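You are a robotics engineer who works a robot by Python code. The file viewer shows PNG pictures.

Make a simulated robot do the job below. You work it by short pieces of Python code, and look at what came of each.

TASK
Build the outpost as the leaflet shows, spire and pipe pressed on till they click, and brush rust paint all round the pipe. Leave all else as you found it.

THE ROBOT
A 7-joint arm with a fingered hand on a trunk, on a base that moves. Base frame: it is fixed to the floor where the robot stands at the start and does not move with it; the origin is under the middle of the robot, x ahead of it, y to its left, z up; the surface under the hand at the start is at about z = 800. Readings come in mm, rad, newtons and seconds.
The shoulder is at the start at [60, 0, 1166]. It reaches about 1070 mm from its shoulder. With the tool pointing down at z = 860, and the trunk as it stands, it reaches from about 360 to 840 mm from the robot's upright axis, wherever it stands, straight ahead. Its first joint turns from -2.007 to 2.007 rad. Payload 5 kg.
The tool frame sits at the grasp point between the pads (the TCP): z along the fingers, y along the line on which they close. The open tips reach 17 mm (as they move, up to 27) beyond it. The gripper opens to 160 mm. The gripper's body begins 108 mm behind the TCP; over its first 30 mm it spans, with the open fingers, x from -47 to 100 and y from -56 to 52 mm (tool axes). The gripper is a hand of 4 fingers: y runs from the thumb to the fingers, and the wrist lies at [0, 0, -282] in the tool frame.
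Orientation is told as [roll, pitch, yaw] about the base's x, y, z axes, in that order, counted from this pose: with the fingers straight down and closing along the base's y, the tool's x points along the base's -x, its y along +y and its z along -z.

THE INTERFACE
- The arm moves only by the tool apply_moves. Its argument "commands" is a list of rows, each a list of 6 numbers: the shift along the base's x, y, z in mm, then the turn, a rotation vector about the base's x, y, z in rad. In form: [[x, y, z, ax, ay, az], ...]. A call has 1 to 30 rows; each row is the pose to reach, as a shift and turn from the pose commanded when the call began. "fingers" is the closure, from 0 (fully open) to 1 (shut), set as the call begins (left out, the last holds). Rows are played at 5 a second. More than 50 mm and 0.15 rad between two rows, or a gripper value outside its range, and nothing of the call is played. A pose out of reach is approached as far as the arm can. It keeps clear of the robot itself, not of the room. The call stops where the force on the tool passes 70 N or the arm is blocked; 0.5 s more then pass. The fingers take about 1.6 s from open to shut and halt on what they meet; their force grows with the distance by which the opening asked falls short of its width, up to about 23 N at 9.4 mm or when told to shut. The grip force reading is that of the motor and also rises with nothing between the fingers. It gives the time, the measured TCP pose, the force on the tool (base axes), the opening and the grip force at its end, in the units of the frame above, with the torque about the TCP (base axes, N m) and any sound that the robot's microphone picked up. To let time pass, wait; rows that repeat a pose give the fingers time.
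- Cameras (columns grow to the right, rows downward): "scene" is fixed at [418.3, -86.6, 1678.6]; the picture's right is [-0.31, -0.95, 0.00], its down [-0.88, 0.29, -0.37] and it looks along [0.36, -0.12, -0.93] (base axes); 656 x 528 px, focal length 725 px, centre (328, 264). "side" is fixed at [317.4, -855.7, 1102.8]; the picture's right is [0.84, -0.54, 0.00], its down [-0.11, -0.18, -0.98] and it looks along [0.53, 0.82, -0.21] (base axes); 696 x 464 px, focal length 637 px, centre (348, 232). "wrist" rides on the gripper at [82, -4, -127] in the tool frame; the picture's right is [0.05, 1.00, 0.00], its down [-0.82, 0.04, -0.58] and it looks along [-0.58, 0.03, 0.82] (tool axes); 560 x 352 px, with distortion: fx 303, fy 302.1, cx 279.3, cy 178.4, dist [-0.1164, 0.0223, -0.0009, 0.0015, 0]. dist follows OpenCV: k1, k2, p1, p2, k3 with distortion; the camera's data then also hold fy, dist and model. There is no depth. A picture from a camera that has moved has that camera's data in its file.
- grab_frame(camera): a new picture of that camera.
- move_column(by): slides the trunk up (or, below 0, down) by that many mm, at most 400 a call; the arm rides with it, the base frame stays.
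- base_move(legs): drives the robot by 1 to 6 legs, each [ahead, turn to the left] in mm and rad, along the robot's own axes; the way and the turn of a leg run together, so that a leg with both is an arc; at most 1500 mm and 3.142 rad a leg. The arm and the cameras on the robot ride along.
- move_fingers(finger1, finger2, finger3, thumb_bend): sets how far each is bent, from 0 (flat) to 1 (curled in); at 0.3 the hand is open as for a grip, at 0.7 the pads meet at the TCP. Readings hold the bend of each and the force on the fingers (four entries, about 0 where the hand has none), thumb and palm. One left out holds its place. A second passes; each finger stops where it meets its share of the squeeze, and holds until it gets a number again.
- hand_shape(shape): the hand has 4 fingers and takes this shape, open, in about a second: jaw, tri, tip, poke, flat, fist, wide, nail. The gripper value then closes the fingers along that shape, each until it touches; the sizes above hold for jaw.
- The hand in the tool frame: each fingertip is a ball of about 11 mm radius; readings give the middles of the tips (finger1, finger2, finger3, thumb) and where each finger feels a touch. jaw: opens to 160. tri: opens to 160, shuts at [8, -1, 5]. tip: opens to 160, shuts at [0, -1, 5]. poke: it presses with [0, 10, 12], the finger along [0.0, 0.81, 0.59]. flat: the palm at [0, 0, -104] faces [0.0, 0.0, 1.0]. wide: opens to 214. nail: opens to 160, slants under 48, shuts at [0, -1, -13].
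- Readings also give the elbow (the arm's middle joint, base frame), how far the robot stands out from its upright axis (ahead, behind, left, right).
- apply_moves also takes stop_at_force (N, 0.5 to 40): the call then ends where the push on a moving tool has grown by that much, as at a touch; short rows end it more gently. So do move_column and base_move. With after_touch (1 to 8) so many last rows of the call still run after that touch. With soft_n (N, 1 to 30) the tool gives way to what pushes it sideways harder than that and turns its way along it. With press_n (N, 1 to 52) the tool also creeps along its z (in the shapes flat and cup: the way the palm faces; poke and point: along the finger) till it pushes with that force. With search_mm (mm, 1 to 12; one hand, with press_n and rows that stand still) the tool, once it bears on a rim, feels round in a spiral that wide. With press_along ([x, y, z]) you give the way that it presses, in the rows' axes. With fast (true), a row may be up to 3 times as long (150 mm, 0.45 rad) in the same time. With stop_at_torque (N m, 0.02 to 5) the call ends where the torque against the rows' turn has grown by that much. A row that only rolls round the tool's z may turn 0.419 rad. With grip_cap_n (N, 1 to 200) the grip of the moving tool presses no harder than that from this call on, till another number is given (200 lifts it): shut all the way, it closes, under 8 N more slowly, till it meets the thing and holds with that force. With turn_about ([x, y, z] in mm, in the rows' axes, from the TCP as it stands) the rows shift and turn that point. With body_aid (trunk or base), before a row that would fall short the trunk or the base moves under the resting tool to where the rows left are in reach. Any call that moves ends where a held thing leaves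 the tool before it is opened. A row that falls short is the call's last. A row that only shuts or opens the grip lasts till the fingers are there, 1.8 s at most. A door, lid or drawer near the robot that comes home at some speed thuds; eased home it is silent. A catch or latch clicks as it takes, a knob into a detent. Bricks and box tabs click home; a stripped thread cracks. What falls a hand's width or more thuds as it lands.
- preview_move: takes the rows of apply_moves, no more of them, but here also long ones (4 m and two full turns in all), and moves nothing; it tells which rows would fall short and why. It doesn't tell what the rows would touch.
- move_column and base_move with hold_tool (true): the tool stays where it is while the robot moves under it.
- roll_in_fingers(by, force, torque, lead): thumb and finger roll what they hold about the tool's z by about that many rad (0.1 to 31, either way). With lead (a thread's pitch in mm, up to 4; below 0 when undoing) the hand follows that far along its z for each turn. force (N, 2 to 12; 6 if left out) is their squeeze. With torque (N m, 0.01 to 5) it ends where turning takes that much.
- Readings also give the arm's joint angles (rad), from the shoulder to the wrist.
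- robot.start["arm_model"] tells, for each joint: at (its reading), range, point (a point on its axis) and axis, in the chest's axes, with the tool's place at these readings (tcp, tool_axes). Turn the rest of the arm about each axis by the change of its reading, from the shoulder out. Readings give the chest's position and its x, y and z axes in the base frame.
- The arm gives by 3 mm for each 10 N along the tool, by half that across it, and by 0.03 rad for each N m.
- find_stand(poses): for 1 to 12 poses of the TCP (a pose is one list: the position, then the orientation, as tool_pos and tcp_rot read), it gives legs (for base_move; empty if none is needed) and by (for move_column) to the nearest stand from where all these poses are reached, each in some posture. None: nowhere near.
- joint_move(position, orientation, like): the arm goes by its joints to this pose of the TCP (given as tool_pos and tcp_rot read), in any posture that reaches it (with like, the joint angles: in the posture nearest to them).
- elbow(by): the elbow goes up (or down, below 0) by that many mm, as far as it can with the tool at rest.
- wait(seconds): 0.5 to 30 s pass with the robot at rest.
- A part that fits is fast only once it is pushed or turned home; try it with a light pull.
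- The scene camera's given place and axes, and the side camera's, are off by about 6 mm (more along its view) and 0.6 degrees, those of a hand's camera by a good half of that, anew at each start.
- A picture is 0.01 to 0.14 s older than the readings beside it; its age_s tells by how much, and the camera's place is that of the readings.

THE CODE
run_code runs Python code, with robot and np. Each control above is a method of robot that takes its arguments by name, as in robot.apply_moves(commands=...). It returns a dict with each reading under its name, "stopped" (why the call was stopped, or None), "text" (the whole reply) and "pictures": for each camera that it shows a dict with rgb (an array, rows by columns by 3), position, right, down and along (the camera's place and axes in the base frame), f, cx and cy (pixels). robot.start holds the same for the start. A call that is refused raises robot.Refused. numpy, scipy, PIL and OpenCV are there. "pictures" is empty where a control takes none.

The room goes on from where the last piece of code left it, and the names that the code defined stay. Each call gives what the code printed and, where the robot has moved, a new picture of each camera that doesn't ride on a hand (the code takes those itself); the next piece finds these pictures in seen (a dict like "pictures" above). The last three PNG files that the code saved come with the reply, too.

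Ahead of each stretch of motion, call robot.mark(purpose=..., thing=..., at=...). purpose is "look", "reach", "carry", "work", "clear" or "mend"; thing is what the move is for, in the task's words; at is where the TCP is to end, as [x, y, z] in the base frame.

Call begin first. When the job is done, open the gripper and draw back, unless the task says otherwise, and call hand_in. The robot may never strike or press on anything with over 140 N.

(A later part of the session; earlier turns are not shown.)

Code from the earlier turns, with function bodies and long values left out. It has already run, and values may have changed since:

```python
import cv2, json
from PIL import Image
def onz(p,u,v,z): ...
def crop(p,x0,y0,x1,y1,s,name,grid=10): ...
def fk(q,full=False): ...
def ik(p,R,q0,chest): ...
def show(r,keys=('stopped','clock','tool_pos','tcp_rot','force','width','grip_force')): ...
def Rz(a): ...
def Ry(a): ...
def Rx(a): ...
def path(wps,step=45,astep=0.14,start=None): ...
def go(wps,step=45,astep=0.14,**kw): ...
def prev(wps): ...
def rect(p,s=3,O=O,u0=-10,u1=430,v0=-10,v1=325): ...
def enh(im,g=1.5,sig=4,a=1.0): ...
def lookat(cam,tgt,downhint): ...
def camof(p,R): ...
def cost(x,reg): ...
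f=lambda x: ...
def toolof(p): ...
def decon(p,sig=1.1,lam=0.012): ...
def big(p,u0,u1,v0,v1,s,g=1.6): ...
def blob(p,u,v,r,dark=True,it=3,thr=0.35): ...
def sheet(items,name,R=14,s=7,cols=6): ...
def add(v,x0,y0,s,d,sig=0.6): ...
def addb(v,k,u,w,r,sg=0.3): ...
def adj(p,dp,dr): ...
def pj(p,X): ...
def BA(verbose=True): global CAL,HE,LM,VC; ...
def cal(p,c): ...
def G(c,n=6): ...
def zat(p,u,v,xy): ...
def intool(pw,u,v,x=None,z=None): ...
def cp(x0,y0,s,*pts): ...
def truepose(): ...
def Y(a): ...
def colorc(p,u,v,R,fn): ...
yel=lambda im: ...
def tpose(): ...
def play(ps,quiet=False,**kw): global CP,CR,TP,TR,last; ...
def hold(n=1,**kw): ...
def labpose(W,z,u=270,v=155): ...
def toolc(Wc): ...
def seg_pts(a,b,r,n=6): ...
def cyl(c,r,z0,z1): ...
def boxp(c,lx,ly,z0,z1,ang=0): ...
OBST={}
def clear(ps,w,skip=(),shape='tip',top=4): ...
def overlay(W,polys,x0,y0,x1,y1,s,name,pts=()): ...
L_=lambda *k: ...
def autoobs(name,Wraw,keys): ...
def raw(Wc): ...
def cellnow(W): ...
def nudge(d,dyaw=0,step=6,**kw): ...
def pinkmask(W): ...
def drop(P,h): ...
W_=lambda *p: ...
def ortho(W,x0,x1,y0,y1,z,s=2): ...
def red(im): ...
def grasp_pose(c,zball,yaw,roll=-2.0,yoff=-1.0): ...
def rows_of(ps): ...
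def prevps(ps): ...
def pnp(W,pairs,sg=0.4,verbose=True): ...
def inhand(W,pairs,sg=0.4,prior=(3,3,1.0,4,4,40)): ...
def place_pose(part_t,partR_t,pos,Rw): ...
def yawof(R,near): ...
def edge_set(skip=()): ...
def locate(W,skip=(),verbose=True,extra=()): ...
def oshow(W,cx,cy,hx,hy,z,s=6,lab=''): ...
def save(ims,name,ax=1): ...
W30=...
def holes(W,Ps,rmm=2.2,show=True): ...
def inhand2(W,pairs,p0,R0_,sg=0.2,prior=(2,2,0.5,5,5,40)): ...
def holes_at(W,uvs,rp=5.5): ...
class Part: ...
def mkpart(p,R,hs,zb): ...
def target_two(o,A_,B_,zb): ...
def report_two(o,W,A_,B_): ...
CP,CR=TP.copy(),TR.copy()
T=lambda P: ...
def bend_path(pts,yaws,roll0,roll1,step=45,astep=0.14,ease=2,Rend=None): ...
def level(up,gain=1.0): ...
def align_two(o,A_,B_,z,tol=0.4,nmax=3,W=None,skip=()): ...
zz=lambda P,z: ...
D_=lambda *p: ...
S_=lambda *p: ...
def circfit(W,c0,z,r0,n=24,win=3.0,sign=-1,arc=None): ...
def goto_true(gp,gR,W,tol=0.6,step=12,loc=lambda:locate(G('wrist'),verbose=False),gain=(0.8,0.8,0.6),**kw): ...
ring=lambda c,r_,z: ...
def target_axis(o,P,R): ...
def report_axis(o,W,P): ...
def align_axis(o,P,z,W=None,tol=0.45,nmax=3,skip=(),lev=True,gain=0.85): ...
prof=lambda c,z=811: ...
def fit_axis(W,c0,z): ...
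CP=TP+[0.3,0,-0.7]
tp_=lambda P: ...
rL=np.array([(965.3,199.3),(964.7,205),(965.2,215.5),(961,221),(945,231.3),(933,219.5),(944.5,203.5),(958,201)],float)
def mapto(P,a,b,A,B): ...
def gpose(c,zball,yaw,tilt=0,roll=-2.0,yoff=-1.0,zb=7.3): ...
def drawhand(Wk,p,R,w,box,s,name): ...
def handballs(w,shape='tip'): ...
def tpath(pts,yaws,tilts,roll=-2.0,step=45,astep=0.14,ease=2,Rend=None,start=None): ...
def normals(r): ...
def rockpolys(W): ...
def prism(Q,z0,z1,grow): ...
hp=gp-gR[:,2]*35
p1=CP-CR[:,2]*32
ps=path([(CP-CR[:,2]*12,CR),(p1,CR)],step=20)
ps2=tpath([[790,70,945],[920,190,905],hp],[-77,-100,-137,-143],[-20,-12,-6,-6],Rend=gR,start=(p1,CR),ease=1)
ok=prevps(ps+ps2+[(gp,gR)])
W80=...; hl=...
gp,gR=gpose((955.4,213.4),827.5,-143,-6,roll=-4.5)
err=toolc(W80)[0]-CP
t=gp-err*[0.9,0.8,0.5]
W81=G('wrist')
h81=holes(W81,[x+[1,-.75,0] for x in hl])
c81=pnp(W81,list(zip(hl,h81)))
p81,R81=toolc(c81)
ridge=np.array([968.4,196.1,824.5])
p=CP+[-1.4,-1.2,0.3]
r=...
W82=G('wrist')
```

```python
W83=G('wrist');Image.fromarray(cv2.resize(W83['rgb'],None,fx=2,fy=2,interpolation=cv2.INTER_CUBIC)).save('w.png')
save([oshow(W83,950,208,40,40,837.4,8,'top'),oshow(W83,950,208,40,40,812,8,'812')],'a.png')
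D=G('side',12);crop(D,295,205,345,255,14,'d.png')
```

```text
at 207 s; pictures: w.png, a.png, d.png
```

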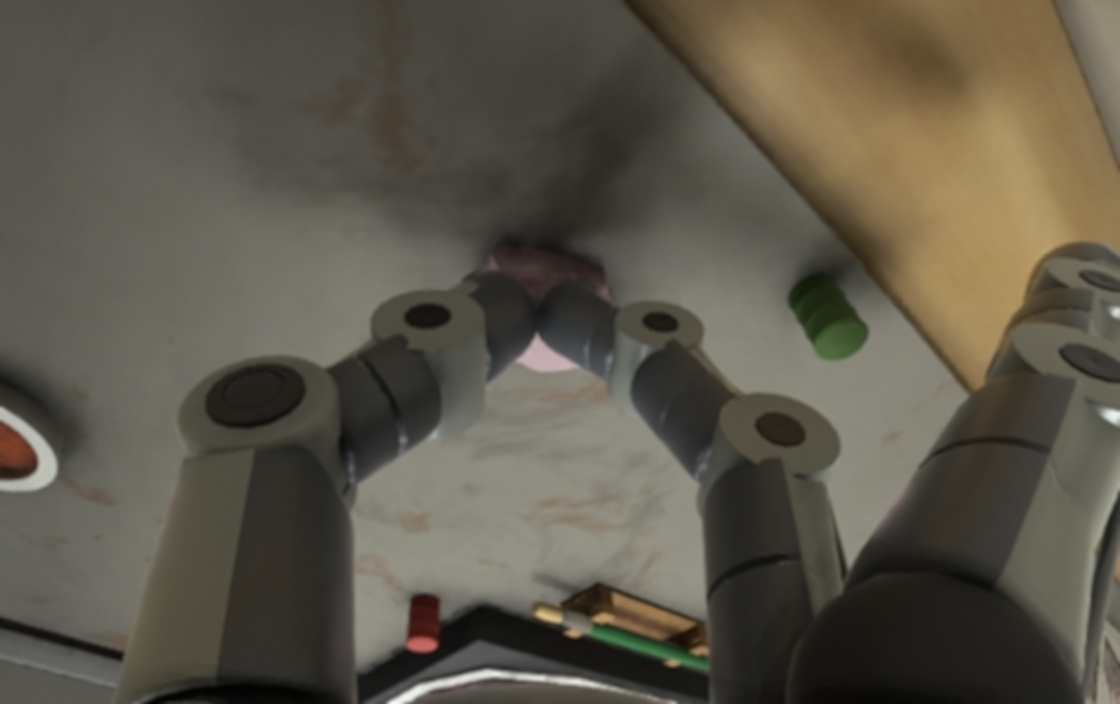

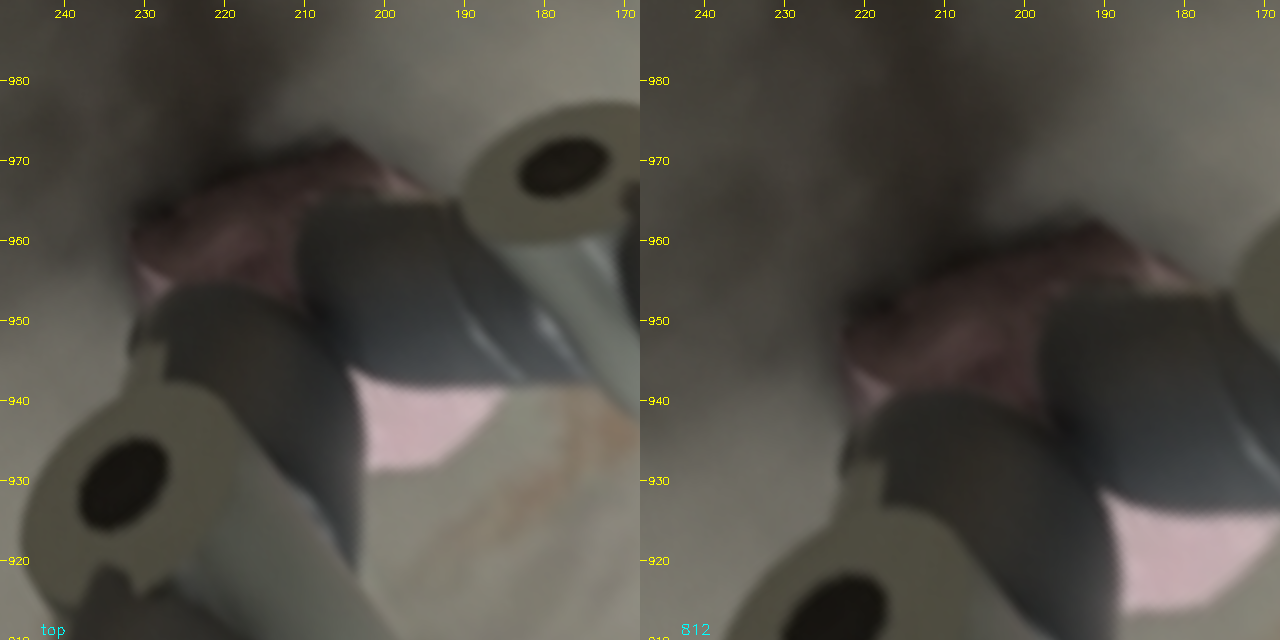

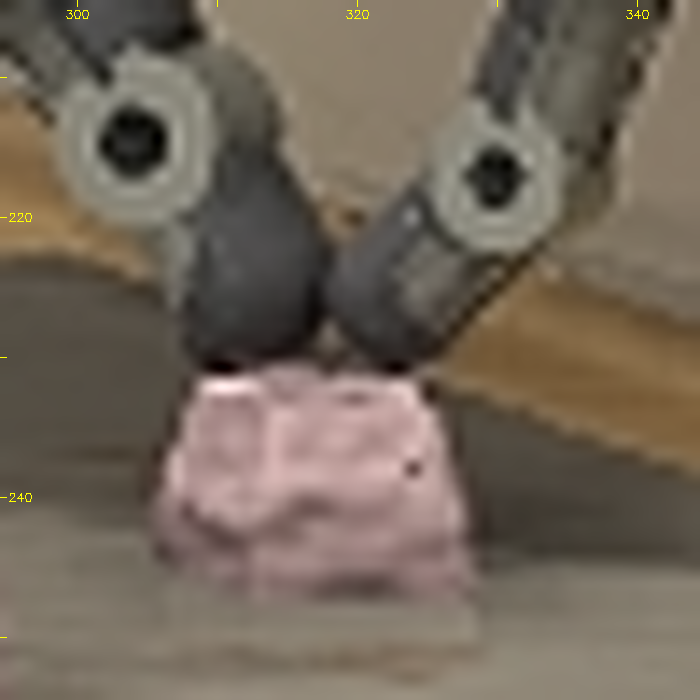

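```python
h=holes_at(W82,[(285.7,174),(262,163.3)],3.5);hn=[onz(W83,u,v,837.4) for u,v in h];print(h,hn,np.linalg.norm(hn[0]-hn[1]))
Qn,an=mapto(rL,hl[0],hl[1],hn[0],hn[1]);print(an)
overlay(W82,[np.c_[Qn,np.full(len(Qn),837.4)]],200,100,340,210,7,'a.png')
cn,_=mapto(np.array([[954.4,214.1]]),hl[0],hl[1],hn[0],hn[1]);print(cn)
OBST['rockL']=prism(Qn,811,837.4,6)
for yw in (-143,-135):
    gp,gR=gpose(cn[0],827.5,yw+an,-3,roll=-2.5);clear([(gp,gR)],62,skip=('rockL',));prevps([(gp+[0,0,30],gR),(gp,gR)])
```

```text
[(292.21495327102804, 162.01401869158877), (261.36788227767113, 162.78544922767568)] [array([954.7, 194.8, 837.4]), array([943.3, 208.7, 837.4])] 18.01848976719268
1.6890889196702266
[[952.8 201.6]]
clearance [('green', 0.1), ('wall', 41.3), ('barrier', 72.8), ('dish', 140.1)]
every row is in reach
clearance [('green', -9.3), ('wall', 31.9), ('barrier', 67.7), ('dish', 136.6)]
every row is in reach
at 207 s; pictures: scene, side, a.png
```

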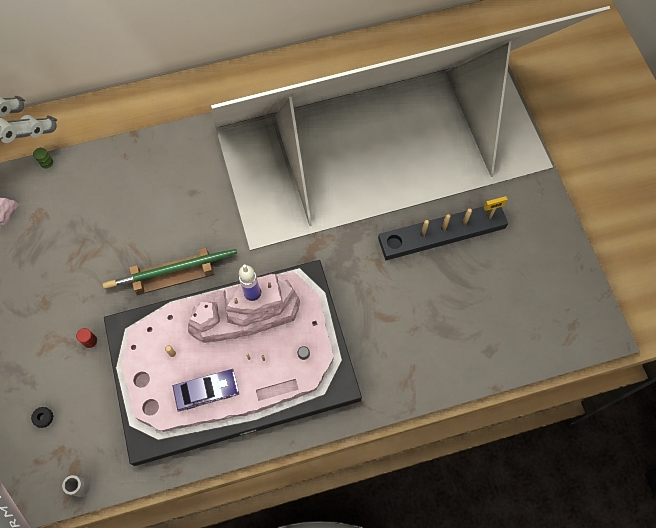

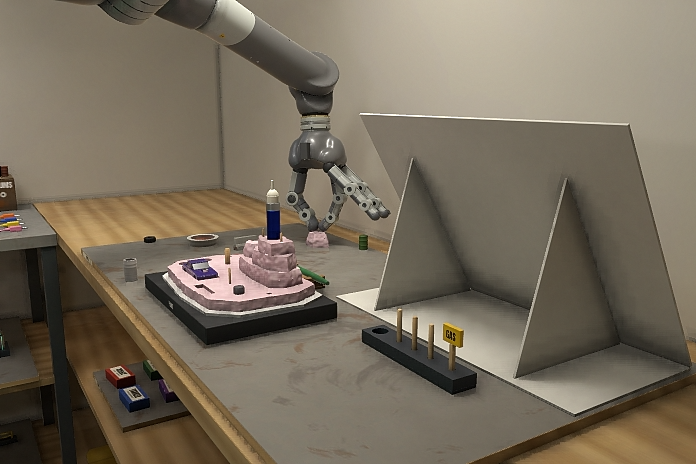

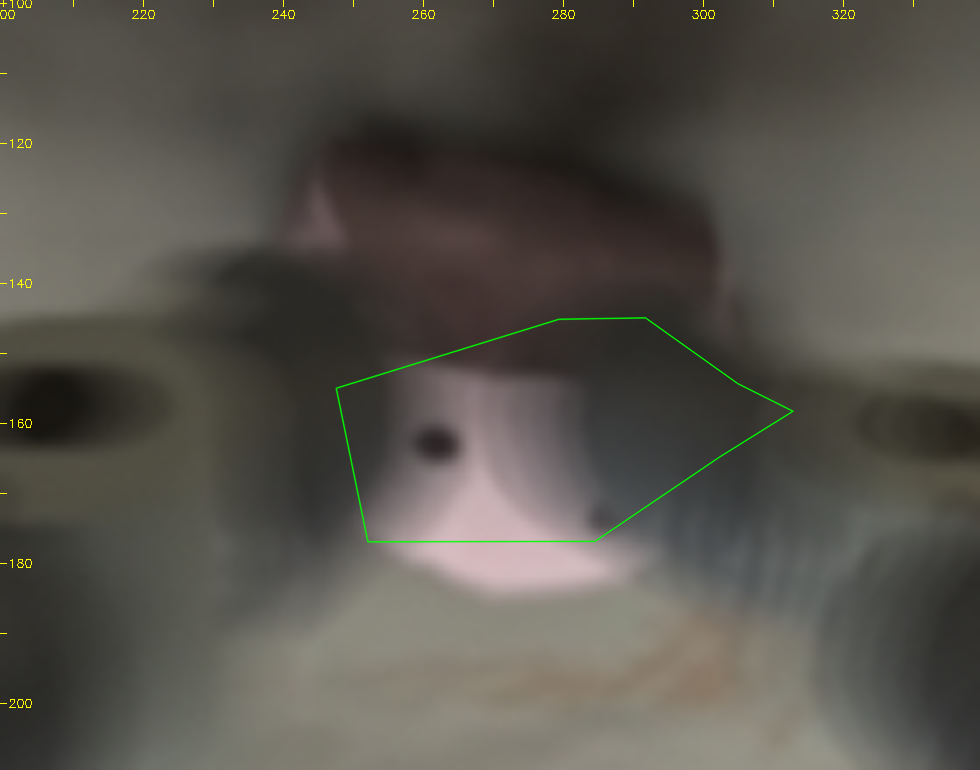

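```python
hn=[onz(W83,u,v,837.4) for u,v in [(285.5,173.7),(261.8,163.1)]];print(hn,np.linalg.norm(hn[0]-hn[1]))
Qn,an=mapto(rL,hl[0],hl[1],hn[0],hn[1]);print(an,Qn.round(1).tolist())
overlay(W82,[np.c_[Qn,np.full(len(Qn),837.4)]],200,100,340,210,7,'a.png')
cn,_=mapto(np.array([[954.4,214.1]]),hl[0],hl[1],hn[0],hn[1]);print(cn)
OBST['rockL']=prism(Qn,811,837.4,6)
for yw in (-143,-137):
    gp,gR=gpose(cn[0],827.5,yw+an,0,roll=-2);clear([(gp,gR)],62,skip=('rockL',));prevps([(gp+[0,0,30],gR),(gp,gR)])
    o_=mkpart(gp,gR,hn,811);tq,tR=target_two(o_,LM['PLb'],LM['PRb'],852.7);clear([(tq,tR)],54,skip=('rockL',),top=8)
```

```text
[array([945.5, 191.9, 837.4]), array([943.2, 208.4, 837.4])] 16.62351071859302
-29.790528184694097 [[949.7, 179.7], [952.0, 185.0], [957.6, 193.8], [956.7, 200.7], [947.9, 217.6], [931.7, 213.3], [933.7, 193.7], [944.2, 184.8]]
[[947.6 198. ]]
clearance [('green', -1.2), ('wall', 49.0), ('barrier', 91.9), ('rest', 118.1)]
every row is in reach
clearance [('slab1', 2.9), ('rockS', 3.4), ('car', 4.4), ('stub', 4.7), ('foam', 5.8), ('tower', 7.8), ('pkR', 13.8), ('peg', 14.1)]
clearance [('green', -8.0), ('wall', 51.3), ('barrier', 86.8), ('brush', 129.4)]
every row is in reach
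clearance [('car', 2.4), ('stub', 2.7), ('peg', 4.4), ('foam', 5.9), ('tower', 7.1), ('rockS', 8.8), ('slab1', 9.2), ('pkR', 13.4)]
at 207 s; pictures: scene, side, a.png
```

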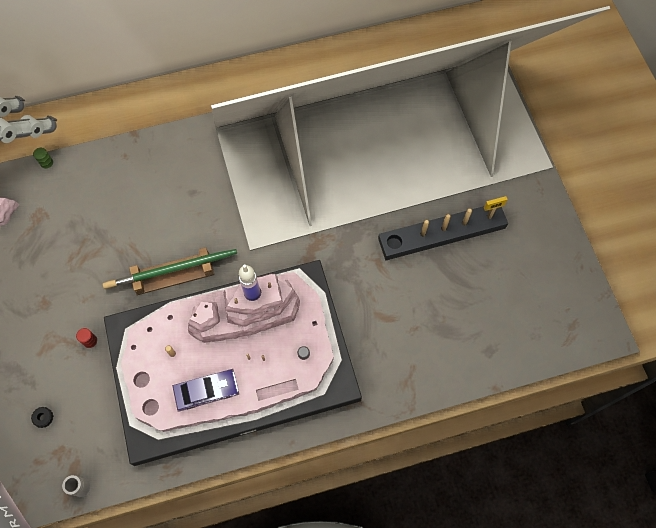

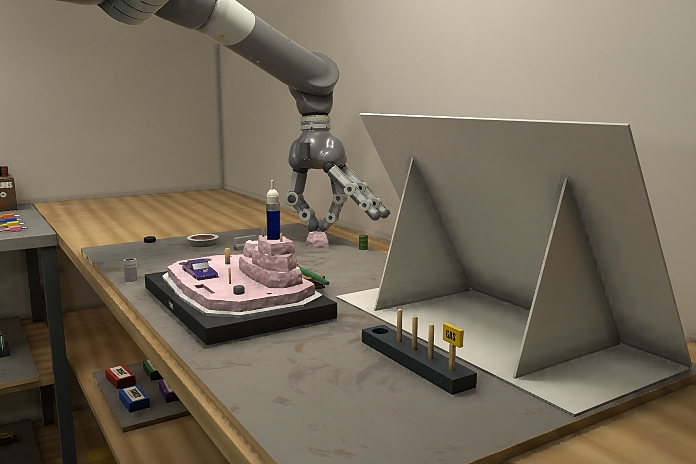

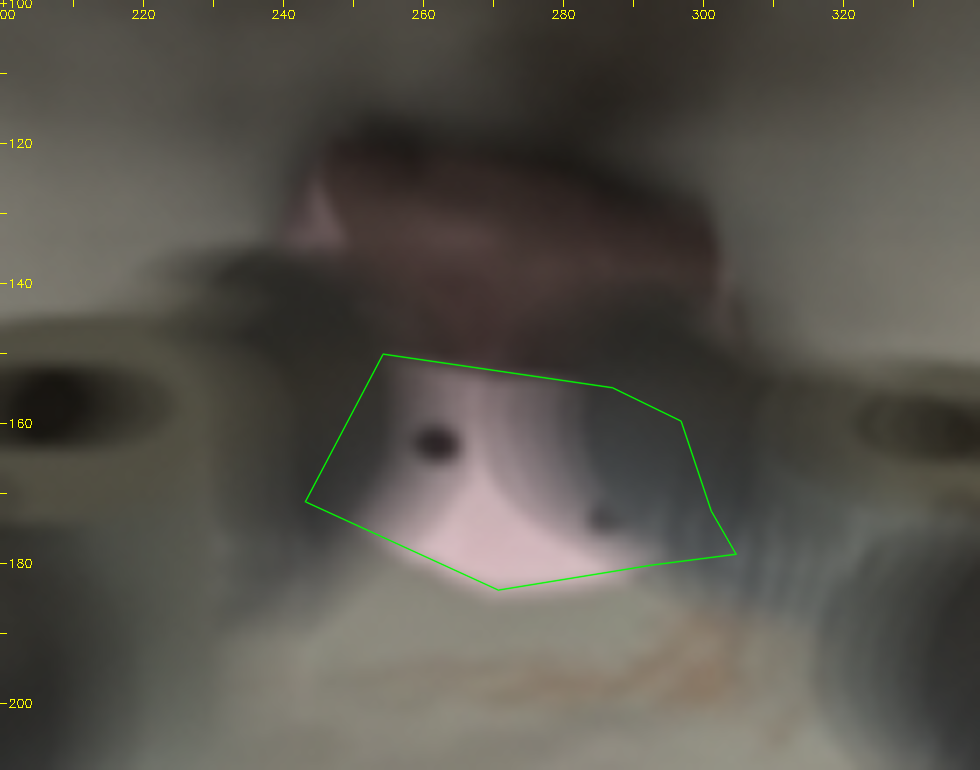

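```python
YW=-139+an
cn,_=mapto(np.array([[953.6,213.0]]),hl[0],hl[1],hn[0],hn[1])
gp,gR=gpose(cn[0],827,YW,-2,roll=-3);hp=gp-gR[:,2]*30
robot.mark(purpose='mend',thing='large rock',at=[float(a) for a in gp])
r=go([(CP+[0,0,12],CR)],step=12,quiet=True)
ps=path([(hp+[0,0,2],gR)],astep=0.09)+[(hp,gR)]
r=play(ps,fingers=0.59)
W84=G('wrist');h=holes(W84,hn);hn=[onz(W84,u,v,837.4) for u,v in h];print(h,hn,np.linalg.norm(hn[0]-hn[1]))
Qn,an=mapto(rL,hl[0],hl[1],hn[0],hn[1]);print(an)
overlay(W84,[np.c_[Qn,np.full(len(Qn),837.4)]],190,80,360,200,6,'a.png')
```

```text
t 209.8 true [947.4 200.6 862.1] err [-0.1  2.  -2.2] [-5. -5. -3.] F [0.4, -0.2, -0.4] w 64.7 grip 0.1 ff [0.0, 0.1, 0.0, 0.1, 0.1, 0.1] 
[(285.3284808935182, 147.98494070402208), (256.6122019852191, 145.42733232320106)] [array([944.5, 189.9, 837.4]), array([942.6, 206.7, 837.4])] 16.977653443484282
-31.173406806820104
at 210 s; pictures: scene, side, a.png
```

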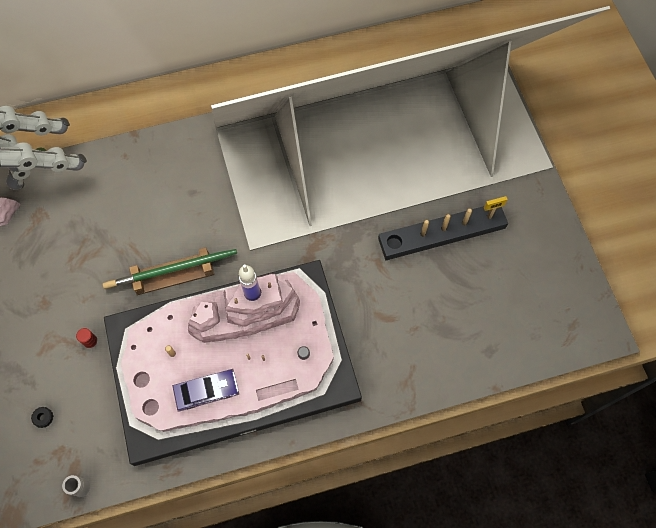

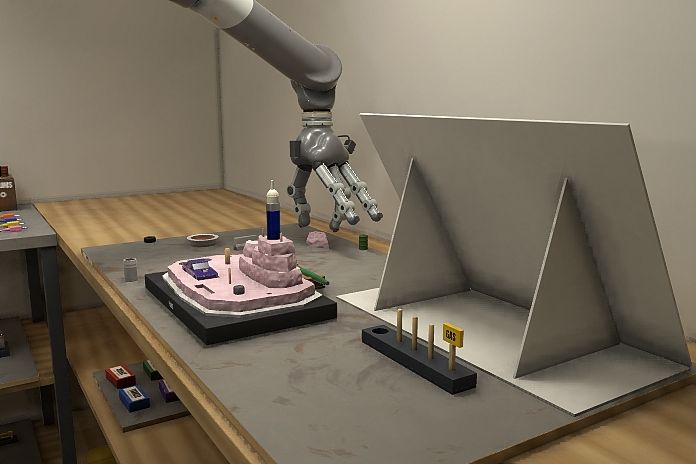

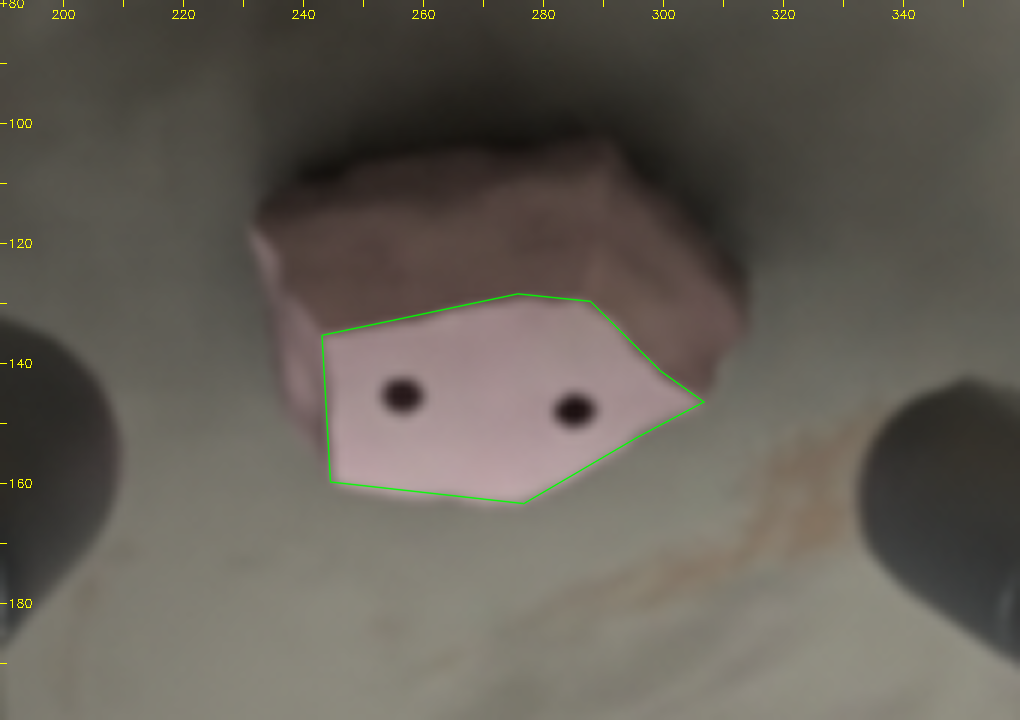

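```python
hm=np.array(hn)
def back(P): return mapto(P[:,:2],hn[0],hn[1],hl[0],hl[1])[0]
for z in (828,824,820):
    a=np.array([onz(W30,u,v,z) for u,v in cp(0,0,9,(150,150),(200,130),(260,98),(330,62),(380,40),(450,14))])[:,:2]+[1.1,-0.1]
    b=np.array([onz(c81,u,v,z) for u,v in [(303.5,172),(306,166),(306.5,162),(309,157),(312,152),(312,145)]])[:,:2]
    c_=back(np.array([onz(W84,u,v,z) for u,v in cp(190,80,6,(703,402),(716,380),(720,362),(738,342),(748,325),(750,295))]))
    def dens(P): t=np.linspace(0,len(P)-1,200);return np.stack([np.interp(t,range(len(P)),P[:,i]) for i in (0,1)],1)
    A=dens(a)
    for nm,B in (('81',dens(b)),('84',dens(c_))):
        d=np.linalg.norm(A[:,None]-B[None],axis=2);i,j=np.unravel_index(d.argmin(),d.shape);print(z,nm,A[i].round(1),d.min().round(2))
```

```text
828 81 [968.1 197.1] 0.04
828 84 [968.3 196.7] 0.01
824 81 [969.5 195.7] 0.03
824 84 [969.7 195.2] 0.03
820 81 [970.6 194.4] 0.05
820 84 [970.5 194.6] 0.05
at 210 s; pictures: none, as the robot has not moved
```

```python
RG=np.array([[969.3,195.8],[939.6,230.0],[954.4,212.9]])
rg,_=mapto(RG,hl[0],hl[1],hn[0],hn[1])
YW=-139+an
gp,gR=gpose(rg[2],825.5,YW,-1.5,roll=-1.5,yoff=-1.5)
clear([(gp,gR)],62,skip=('rockL',))
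err=toolc(W84)[0]-CP;print(err)
t=gp-err*[0.9,0.9,0.5]
r=go([(t-gR[:,2]*7,gR)],step=13,quiet=True)
r=go([(t,gR)],step=3.5,stop_at_force=1.5)
W85=G('wrist');h85=holes(W85,hn);c85=pnp(W85,list(zip(hn,h85)));p85,R85=toolc(c85)
print([(p85+R85@np.array(a)).round(1) for a in r['fingertips']])
print('ridge in tool',R85.T@(np.r_[rg[0],824.5]-p85),'F3',R85.T@(np.r_[rg[1],824.5]-p85))
overlay(c85,[np.c_[Qn,np.full(len(rL),837.4)]],180,90,380,210,6,'a.png',pts=[np.r_[rg[0],824.5]])
```

```text
clearance [('green', -1.9), ('wall', 47.5), ('barrier', 88.9), ('rest', 122.1)]
[-0.   2.  -2.1]
t 211.4 true [945.6 194.8 832.5] err [-0.9  2.8 -1.4] [-7.  1. -5.] F [0.0, 1.0, 0.2] w 64.7 grip 0.1 ff [0.0, 0.1, 0.0, 0.1, 0.1, 0.0] 
pnp [ 0.6 -0.7 -0.3] [[0.1, -0.0], [0.0, -0.1]]
[array([997.1,  76.2, 850.6]), array([952.9, 151.1, 827.7]), array([937.6,  67.5, 852.1]), array([938.6, 238.5, 827.3])]
ridge in tool [ 0.3 21.4  8.4] F3 [  0.1 -23.8   6.9]
at 211 s; pictures: scene, side, a.png
```

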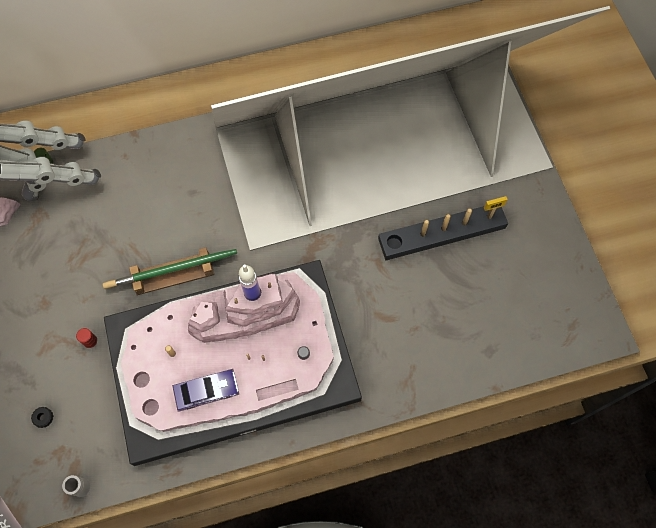

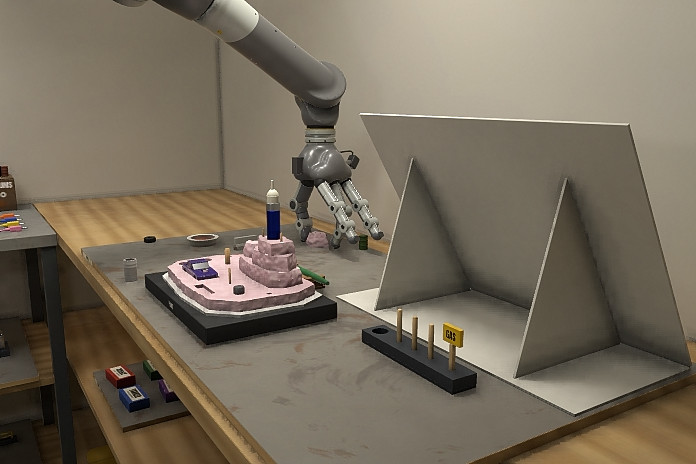

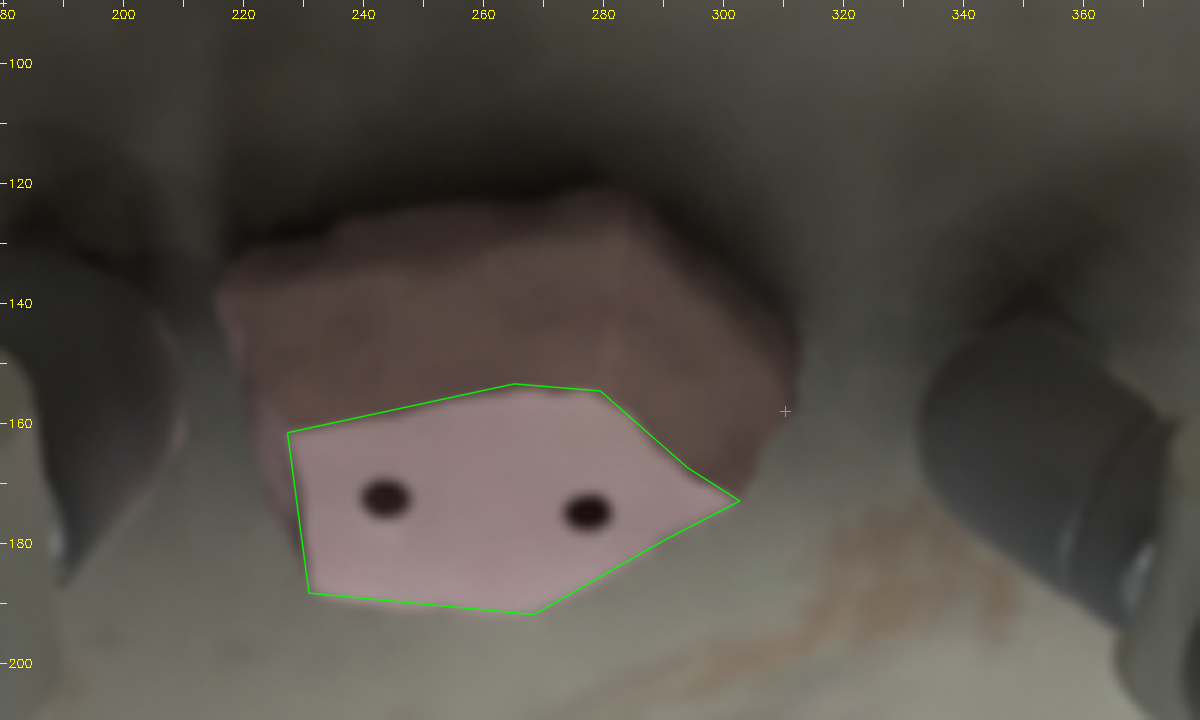

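```python
r=hold(1,fingers=1.0,grip_cap_n=6);normals(r);print(r['fingertips'])
W86=G('wrist',3)
save([crop(W85,190,100,350,210,5,'a.png'),crop(W86,190,100,350,210,5,'a.png')],'a.png')
```

```text
t 213.1 true [945.6 194.9 832.8] err [-1.   2.8 -1.1] [-7.  1. -5.] F [0.8, 0.4, 0.8] w 45.2 grip 6.1 ff [0.1, 4.1, 0.0, 0.1, 4.4, 0.0] 
   >> mean force: [-0.08, -0.03, 0.09]
   >> touch: [-, [-1.0, 23.7, 9.9], -, [0.5, -26.1, 8.3]]
n [-0.3  0.8 -0.5] len 9.6 az 114 el -30
n [ 0.3 -0.9 -0.4] len 10.1 az -73 el -23
[[30.3, 111.9, -4.8], [0.9, 31.9, 5.3], [-30.3, 111.6, -5.1], [-0.8, -35.2, 4.0]]
at 213 s; pictures: scene, side, a.png
```

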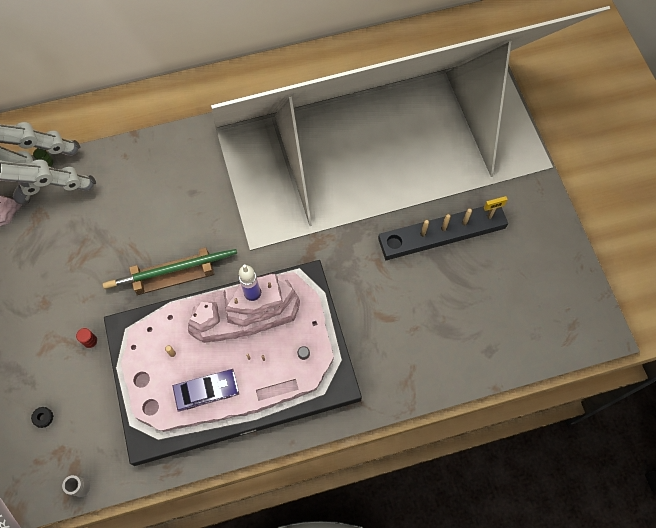

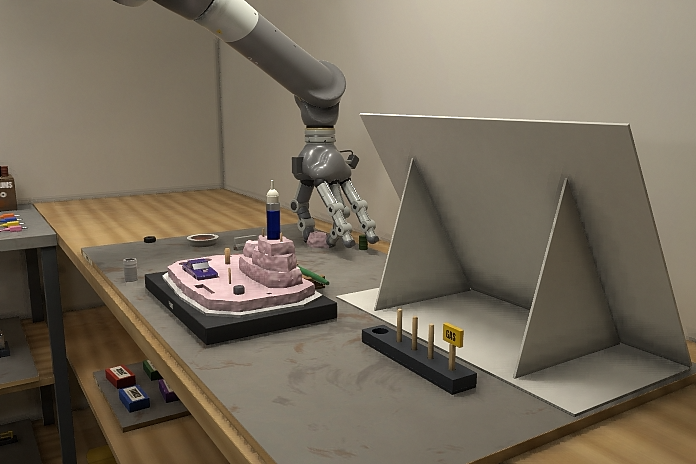

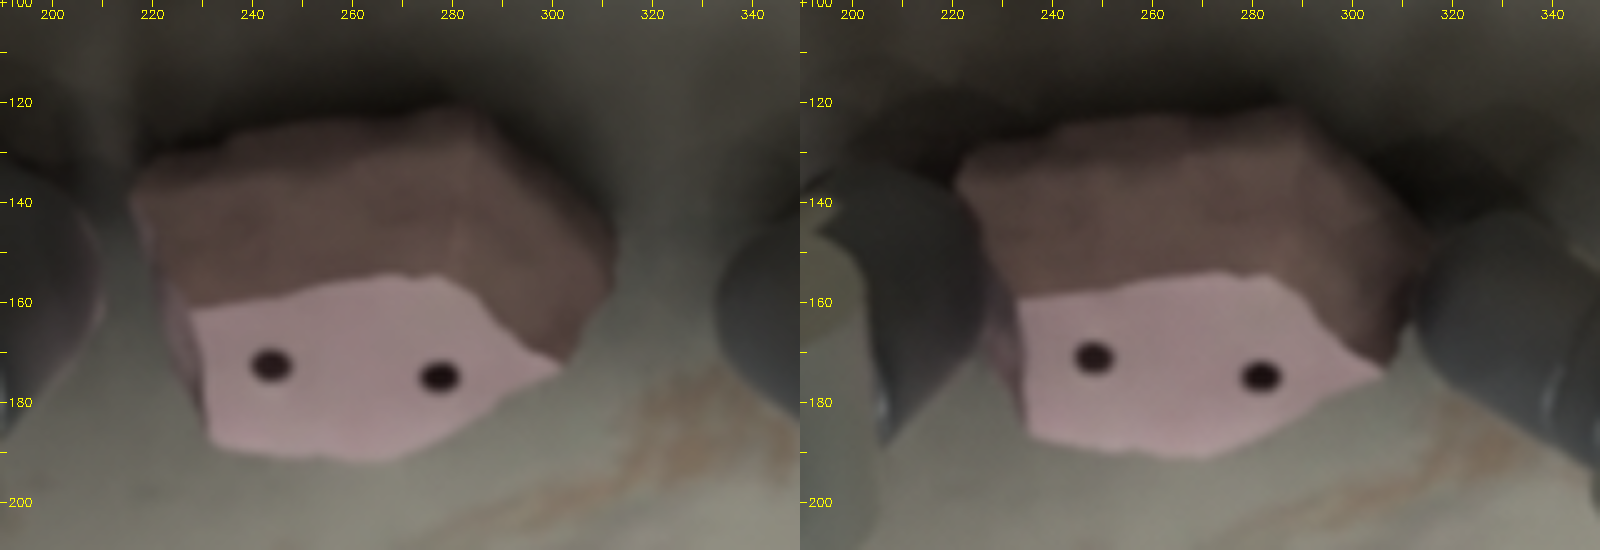

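```python
robot.mark(purpose='carry',thing='large rock',at=[640,-69,877])
p=CP.copy()
r=play([(p+[0,0,z],CR) for z in (2,5.5,10.5,17)]);normals(r);print(r['fingertips'])
W87=G('wrist')
for w in (W86,W87): print(holes_at(w,[(282,175),(248.3,171)],5))
save([crop(W86,190,100,350,210,5,'a.png'),crop(W87,190,100,350,210,5,'a.png')],'a.png')
```

```text
t 214.2 true [945.4 192.3 838.5] err [-1.2  0.3  0. ] [-5.  1. -4.] F [0.0, 0.5, -0.6] w 27.6 grip 0.0 ff [0.0, 0.0, 0.0, 0.0, 0.0, 0.0] STOP stopped in row 4: the held thing left the tool; the commanded pose is 
[[30.6, 122.8, -12.9], [-0.1, 22.0, 6.1], [-30.0, 122.8, -12.8], [0.3, -27.0, 3.5]]
[(281.7550070680661, 174.88821196692396), (248.33558341369334, 171.11998897919824)]
[(288.75114396339313, 175.72111932418167), (232.98400852878464, 154.44402985074626)]
at 215 s; pictures: scene, side, a.png
```

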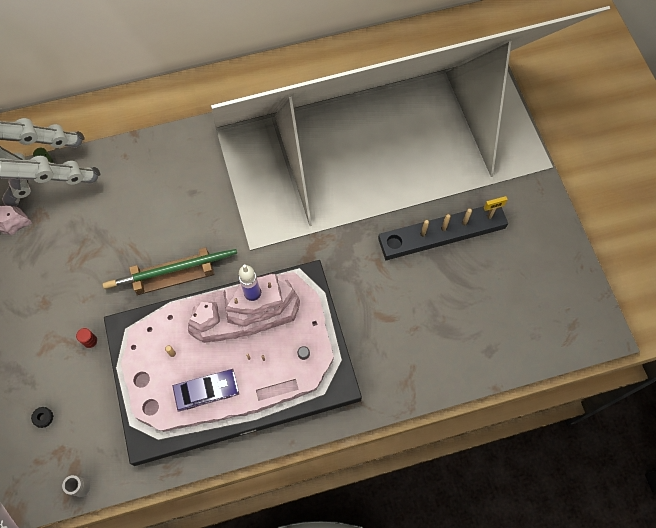

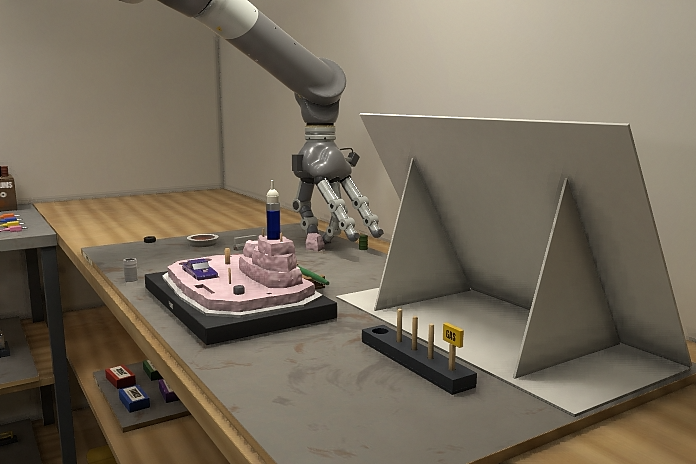

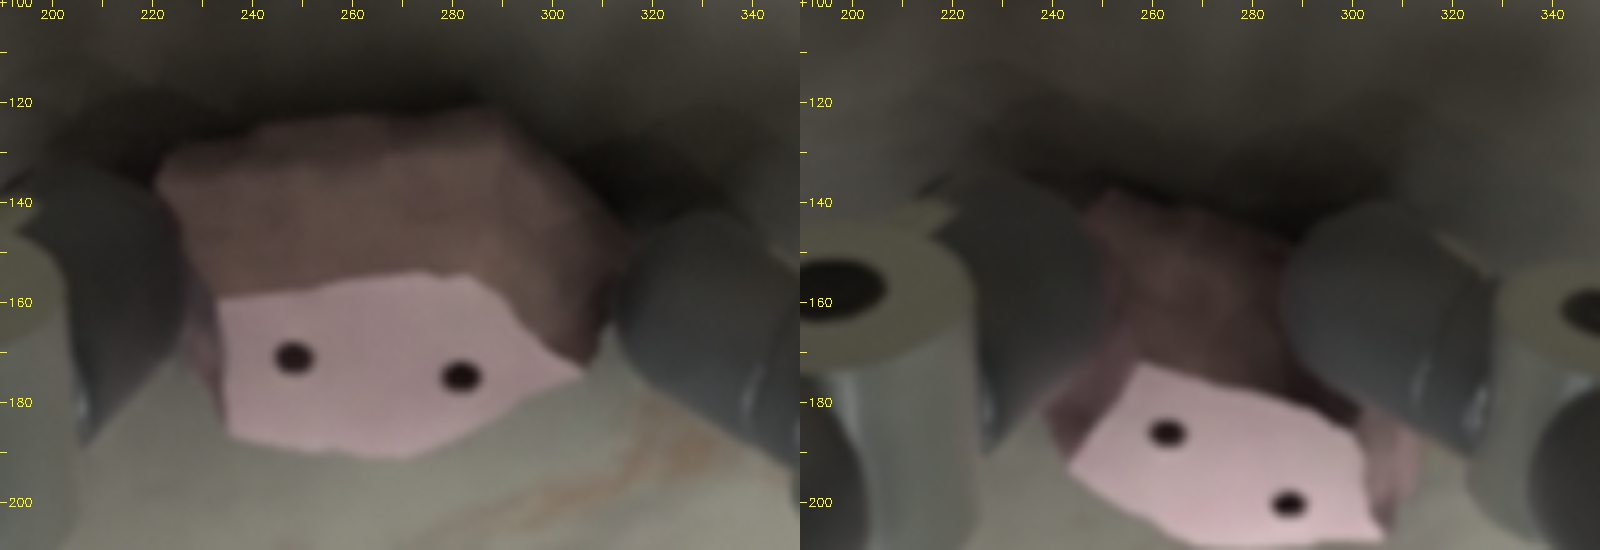

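```python
CP,CR=TP.copy(),TR.copy()
W87=G('wrist');h=holes_at(W87,[(287.5,200.3),(263,186.2)],4.5);hn=[onz(W87,u,v,837.4) for u,v in h];print(h,hn,np.linalg.norm(hn[0]-hn[1]))
Qn,an=mapto(rL,hl[0],hl[1],hn[0],hn[1]);print(an)
OBST['rockL']=prism(Qn,811,837.4,6)
C1=np.array([928.7,219.8]);C2=np.array([969.8,211.3]);d=(C2-C1)/np.linalg.norm(C2-C1)
B1_=C1-d*11.5;B2_=C2+np.array([10,0]);ax=np.degrees(np.arctan2(*(B2_-B1_)[::-1]));print(ax,np.linalg.norm(B2_-B1_))
rg,_=mapto(np.array([C1,C2,B1_,B2_,(B1_+B2_)/2]),hl[0],hl[1],hn[0],hn[1])
overlay(W87,[np.c_[Qn,np.full(len(Qn),837.4)]],200,110,340,230,7,'a.png',pts=[np.r_[rg[0],822],np.r_[rg[1],822]])
YW=ax+an-90;print(YW)
gp,gR=gpose(rg[4],825,YW,0,roll=-1.5,yoff=-1.5);print(gp,CP);clear([(gp,gR)],60,skip=('rockL',))
o_=mkpart(gp,gR,hn,811)
for zb in (861,857,852.7):
    tq,tR=target_two(o_,LM['PLb'],LM['PRb'],zb);print(zb,tq,yawof(tR,0),end=' ');clear([(tq,tR)],50,skip=('rockL',),top=6)
prevps([(tq+[0,0,10],tR)])
D=G('side',12);overlay(D,[np.c_[Qn,np.full(len(Qn),837.4)]],295,205,345,255,14,'d.png',pts=[np.r_[rg[0],822],np.r_[rg[1],822]])
S=G('scene',12);overlay(S,[np.c_[Qn,np.full(len(Qn),837.4)]],0,190,50,245,14,'s.png',pts=[np.r_[rg[0],822],np.r_[rg[1],822]])
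```

```text
[(287.4721981754013, 200.51718052873414), (263.2322670764073, 186.2083810588071)] [array([922.8, 177.6, 837.4]), array([930.3, 193. , 837.4])] 17.147373945566784
-63.459639544966464
-9.85113488554034 63.29492806117938
-163.3107744305068
[928.2 186.9 832.3] [945.4 192.3 838.5]
clearance [('green', 4.6), ('barrier', 66.2), ('wall', 72.0), ('brush', 114.5)]
861 [641.1 -74.6 882.3] 20.51506657667919 clearance [('car', 2.4), ('slab1', 6.3), ('slab2', 9.8), ('tower', 10.1), ('slab3', 10.9), ('foam', 12.0)]
857 [641.1 -74.6 878.3] 20.51506657667919 clearance [('car', -0.3), ('slab1', 5.7), ('tower', 7.8), ('foam', 8.0), ('slab2', 9.1), ('slab3', 10.5)]
852.7 [641.1 -74.6 874. ] 20.51506657667919 clearance [('car', -2.1), ('foam', 3.8), ('slab1', 5.3), ('tower', 5.4), ('cell', 7.8), ('slab2', 8.8)]
every row is in reach
at 215 s; pictures: scene, side, a.png, d.png, s.png
```

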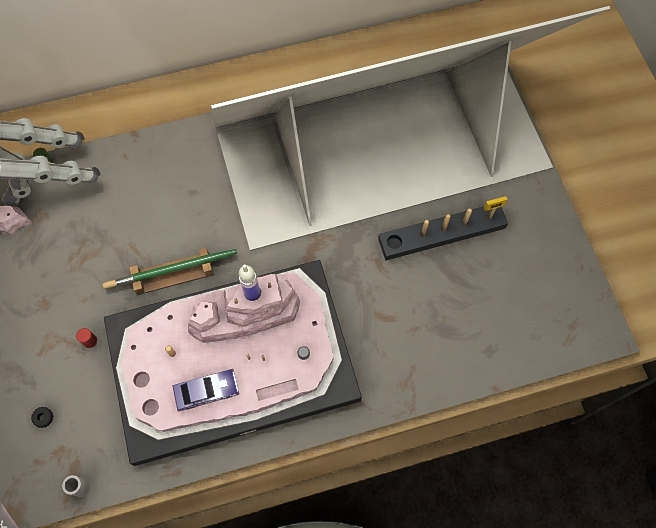

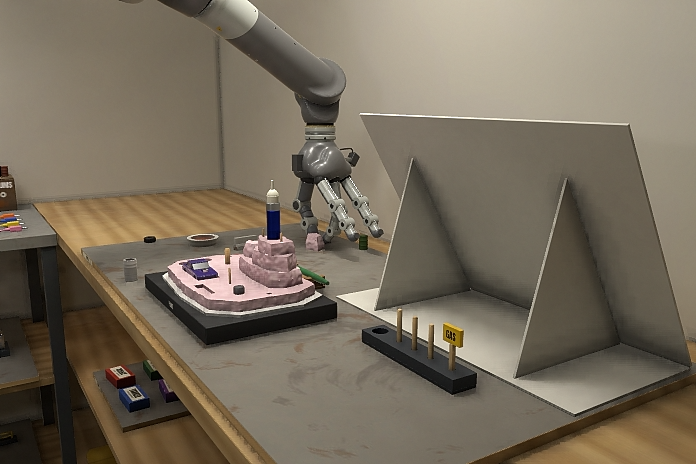

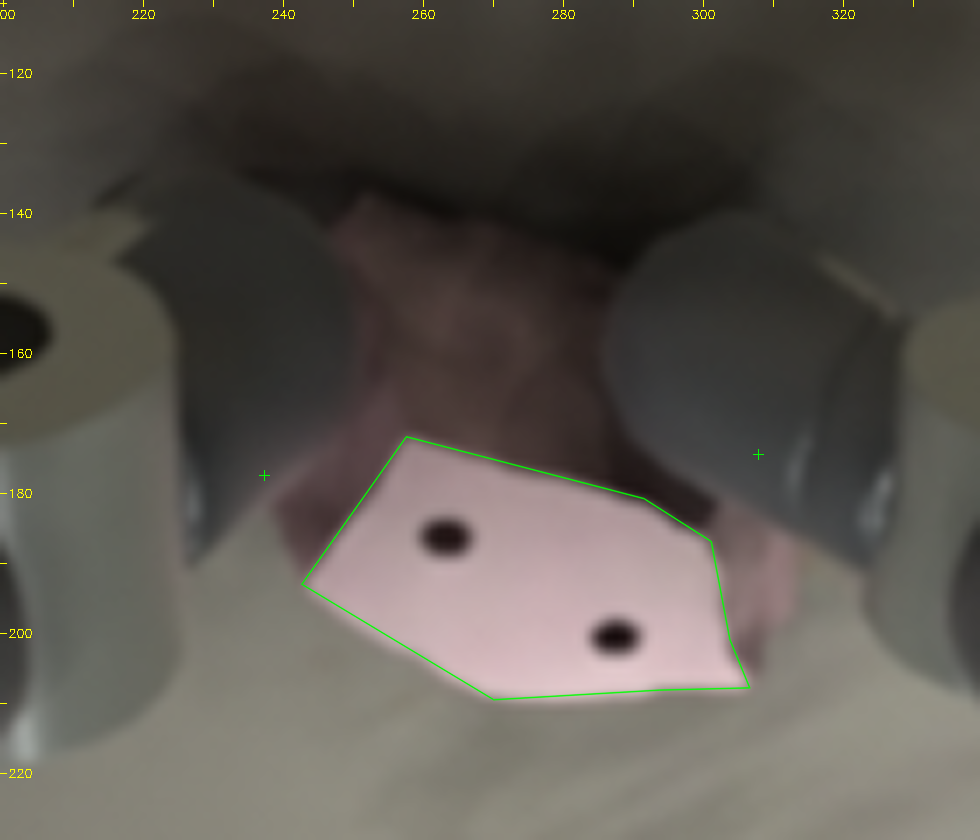

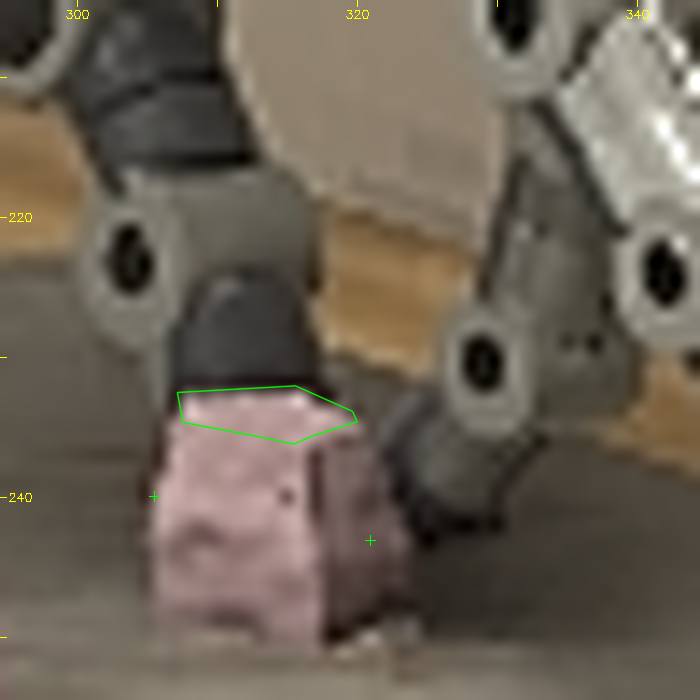

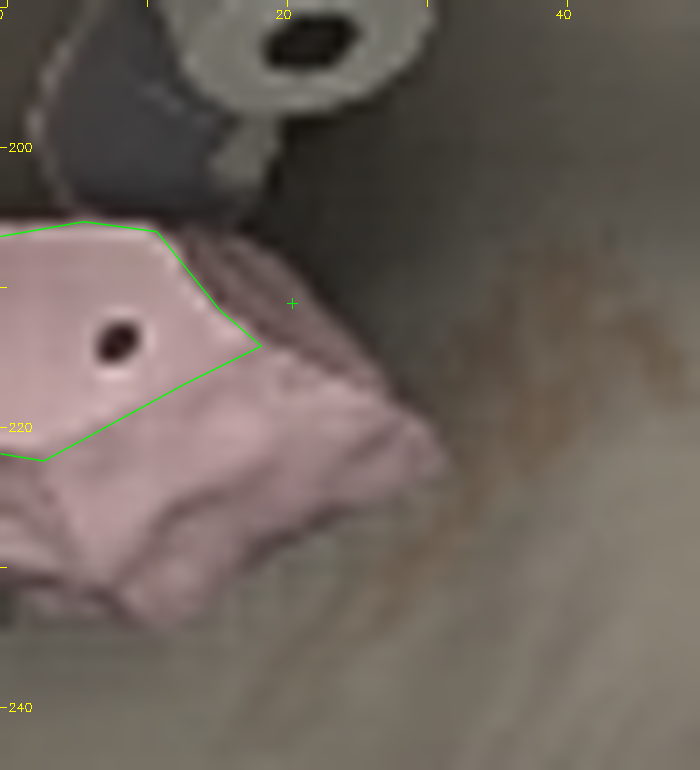

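```python
robot.mark(purpose='mend',thing='large rock',at=[float(a) for a in gp])
gp,gR=gpose(rg[4],824.5,YW,0,roll=-1.0,yoff=-1.5)
t=gp-np.array([-0.8,1.5,-0.5])
ps=[(CP+[0,0,0.5],CR),(CP+[0,0,1],CR),(CP+[0,0,1.5],CR)]+path([(t+[0,0,6],gR)],step=8,start=(CP+[0,0,1.5],CR))
r=play(ps,fingers=0.62,quiet=True)
r=go([(t,gR)],step=3,stop_at_force=1.5)
W88=G('wrist');h88=holes(W88,hn);c88=pnp(W88,list(zip(hn,h88)));p88,R88=toolc(c88)
print([(p88+R88@np.array(a)).round(1) for a in r['fingertips']])
for nm,a in zip(('C1','C2','B1','B2'),rg):print(nm,R88.T@(np.r_[a,823]-p88))
overlay(c88,[np.c_[Qn,np.full(len(rL),837.4)]],180,90,380,210,6,'a.png',pts=[np.r_[rg[0],822],np.r_[rg[1],822]])
```

```text
t 217.8 true [929.1 184.9 831.4] err [ 0.1 -0.4 -1. ] [-0.  4. -4.] F [-0.1, -0.8, 0.8] w 59.7 grip 0.0 ff [0.0, 0.0, 0.0, 0.1, 0.9, 0.0] 
   >> touch: [-, -, -, [6.0, -48.7, 17.8]]
pnp [ 0.6  1.4 -0.7] [[0.5, -0.8], [-1.6, 0.3]]
[array([993.2,  76.4, 846.4]), array([941.2, 147.1, 824.6]), array([936.2,  59.2, 847.1]), array([917.9, 227.8, 826.1])]
C1 [ -1.9 -22.5   7.3]
C2 [-3.  19.4  8. ]
B1 [ -1.5 -34.    7.1]
B2 [-1.3 29.3  8.1]
at 218 s; pictures: scene, side, a.png
```

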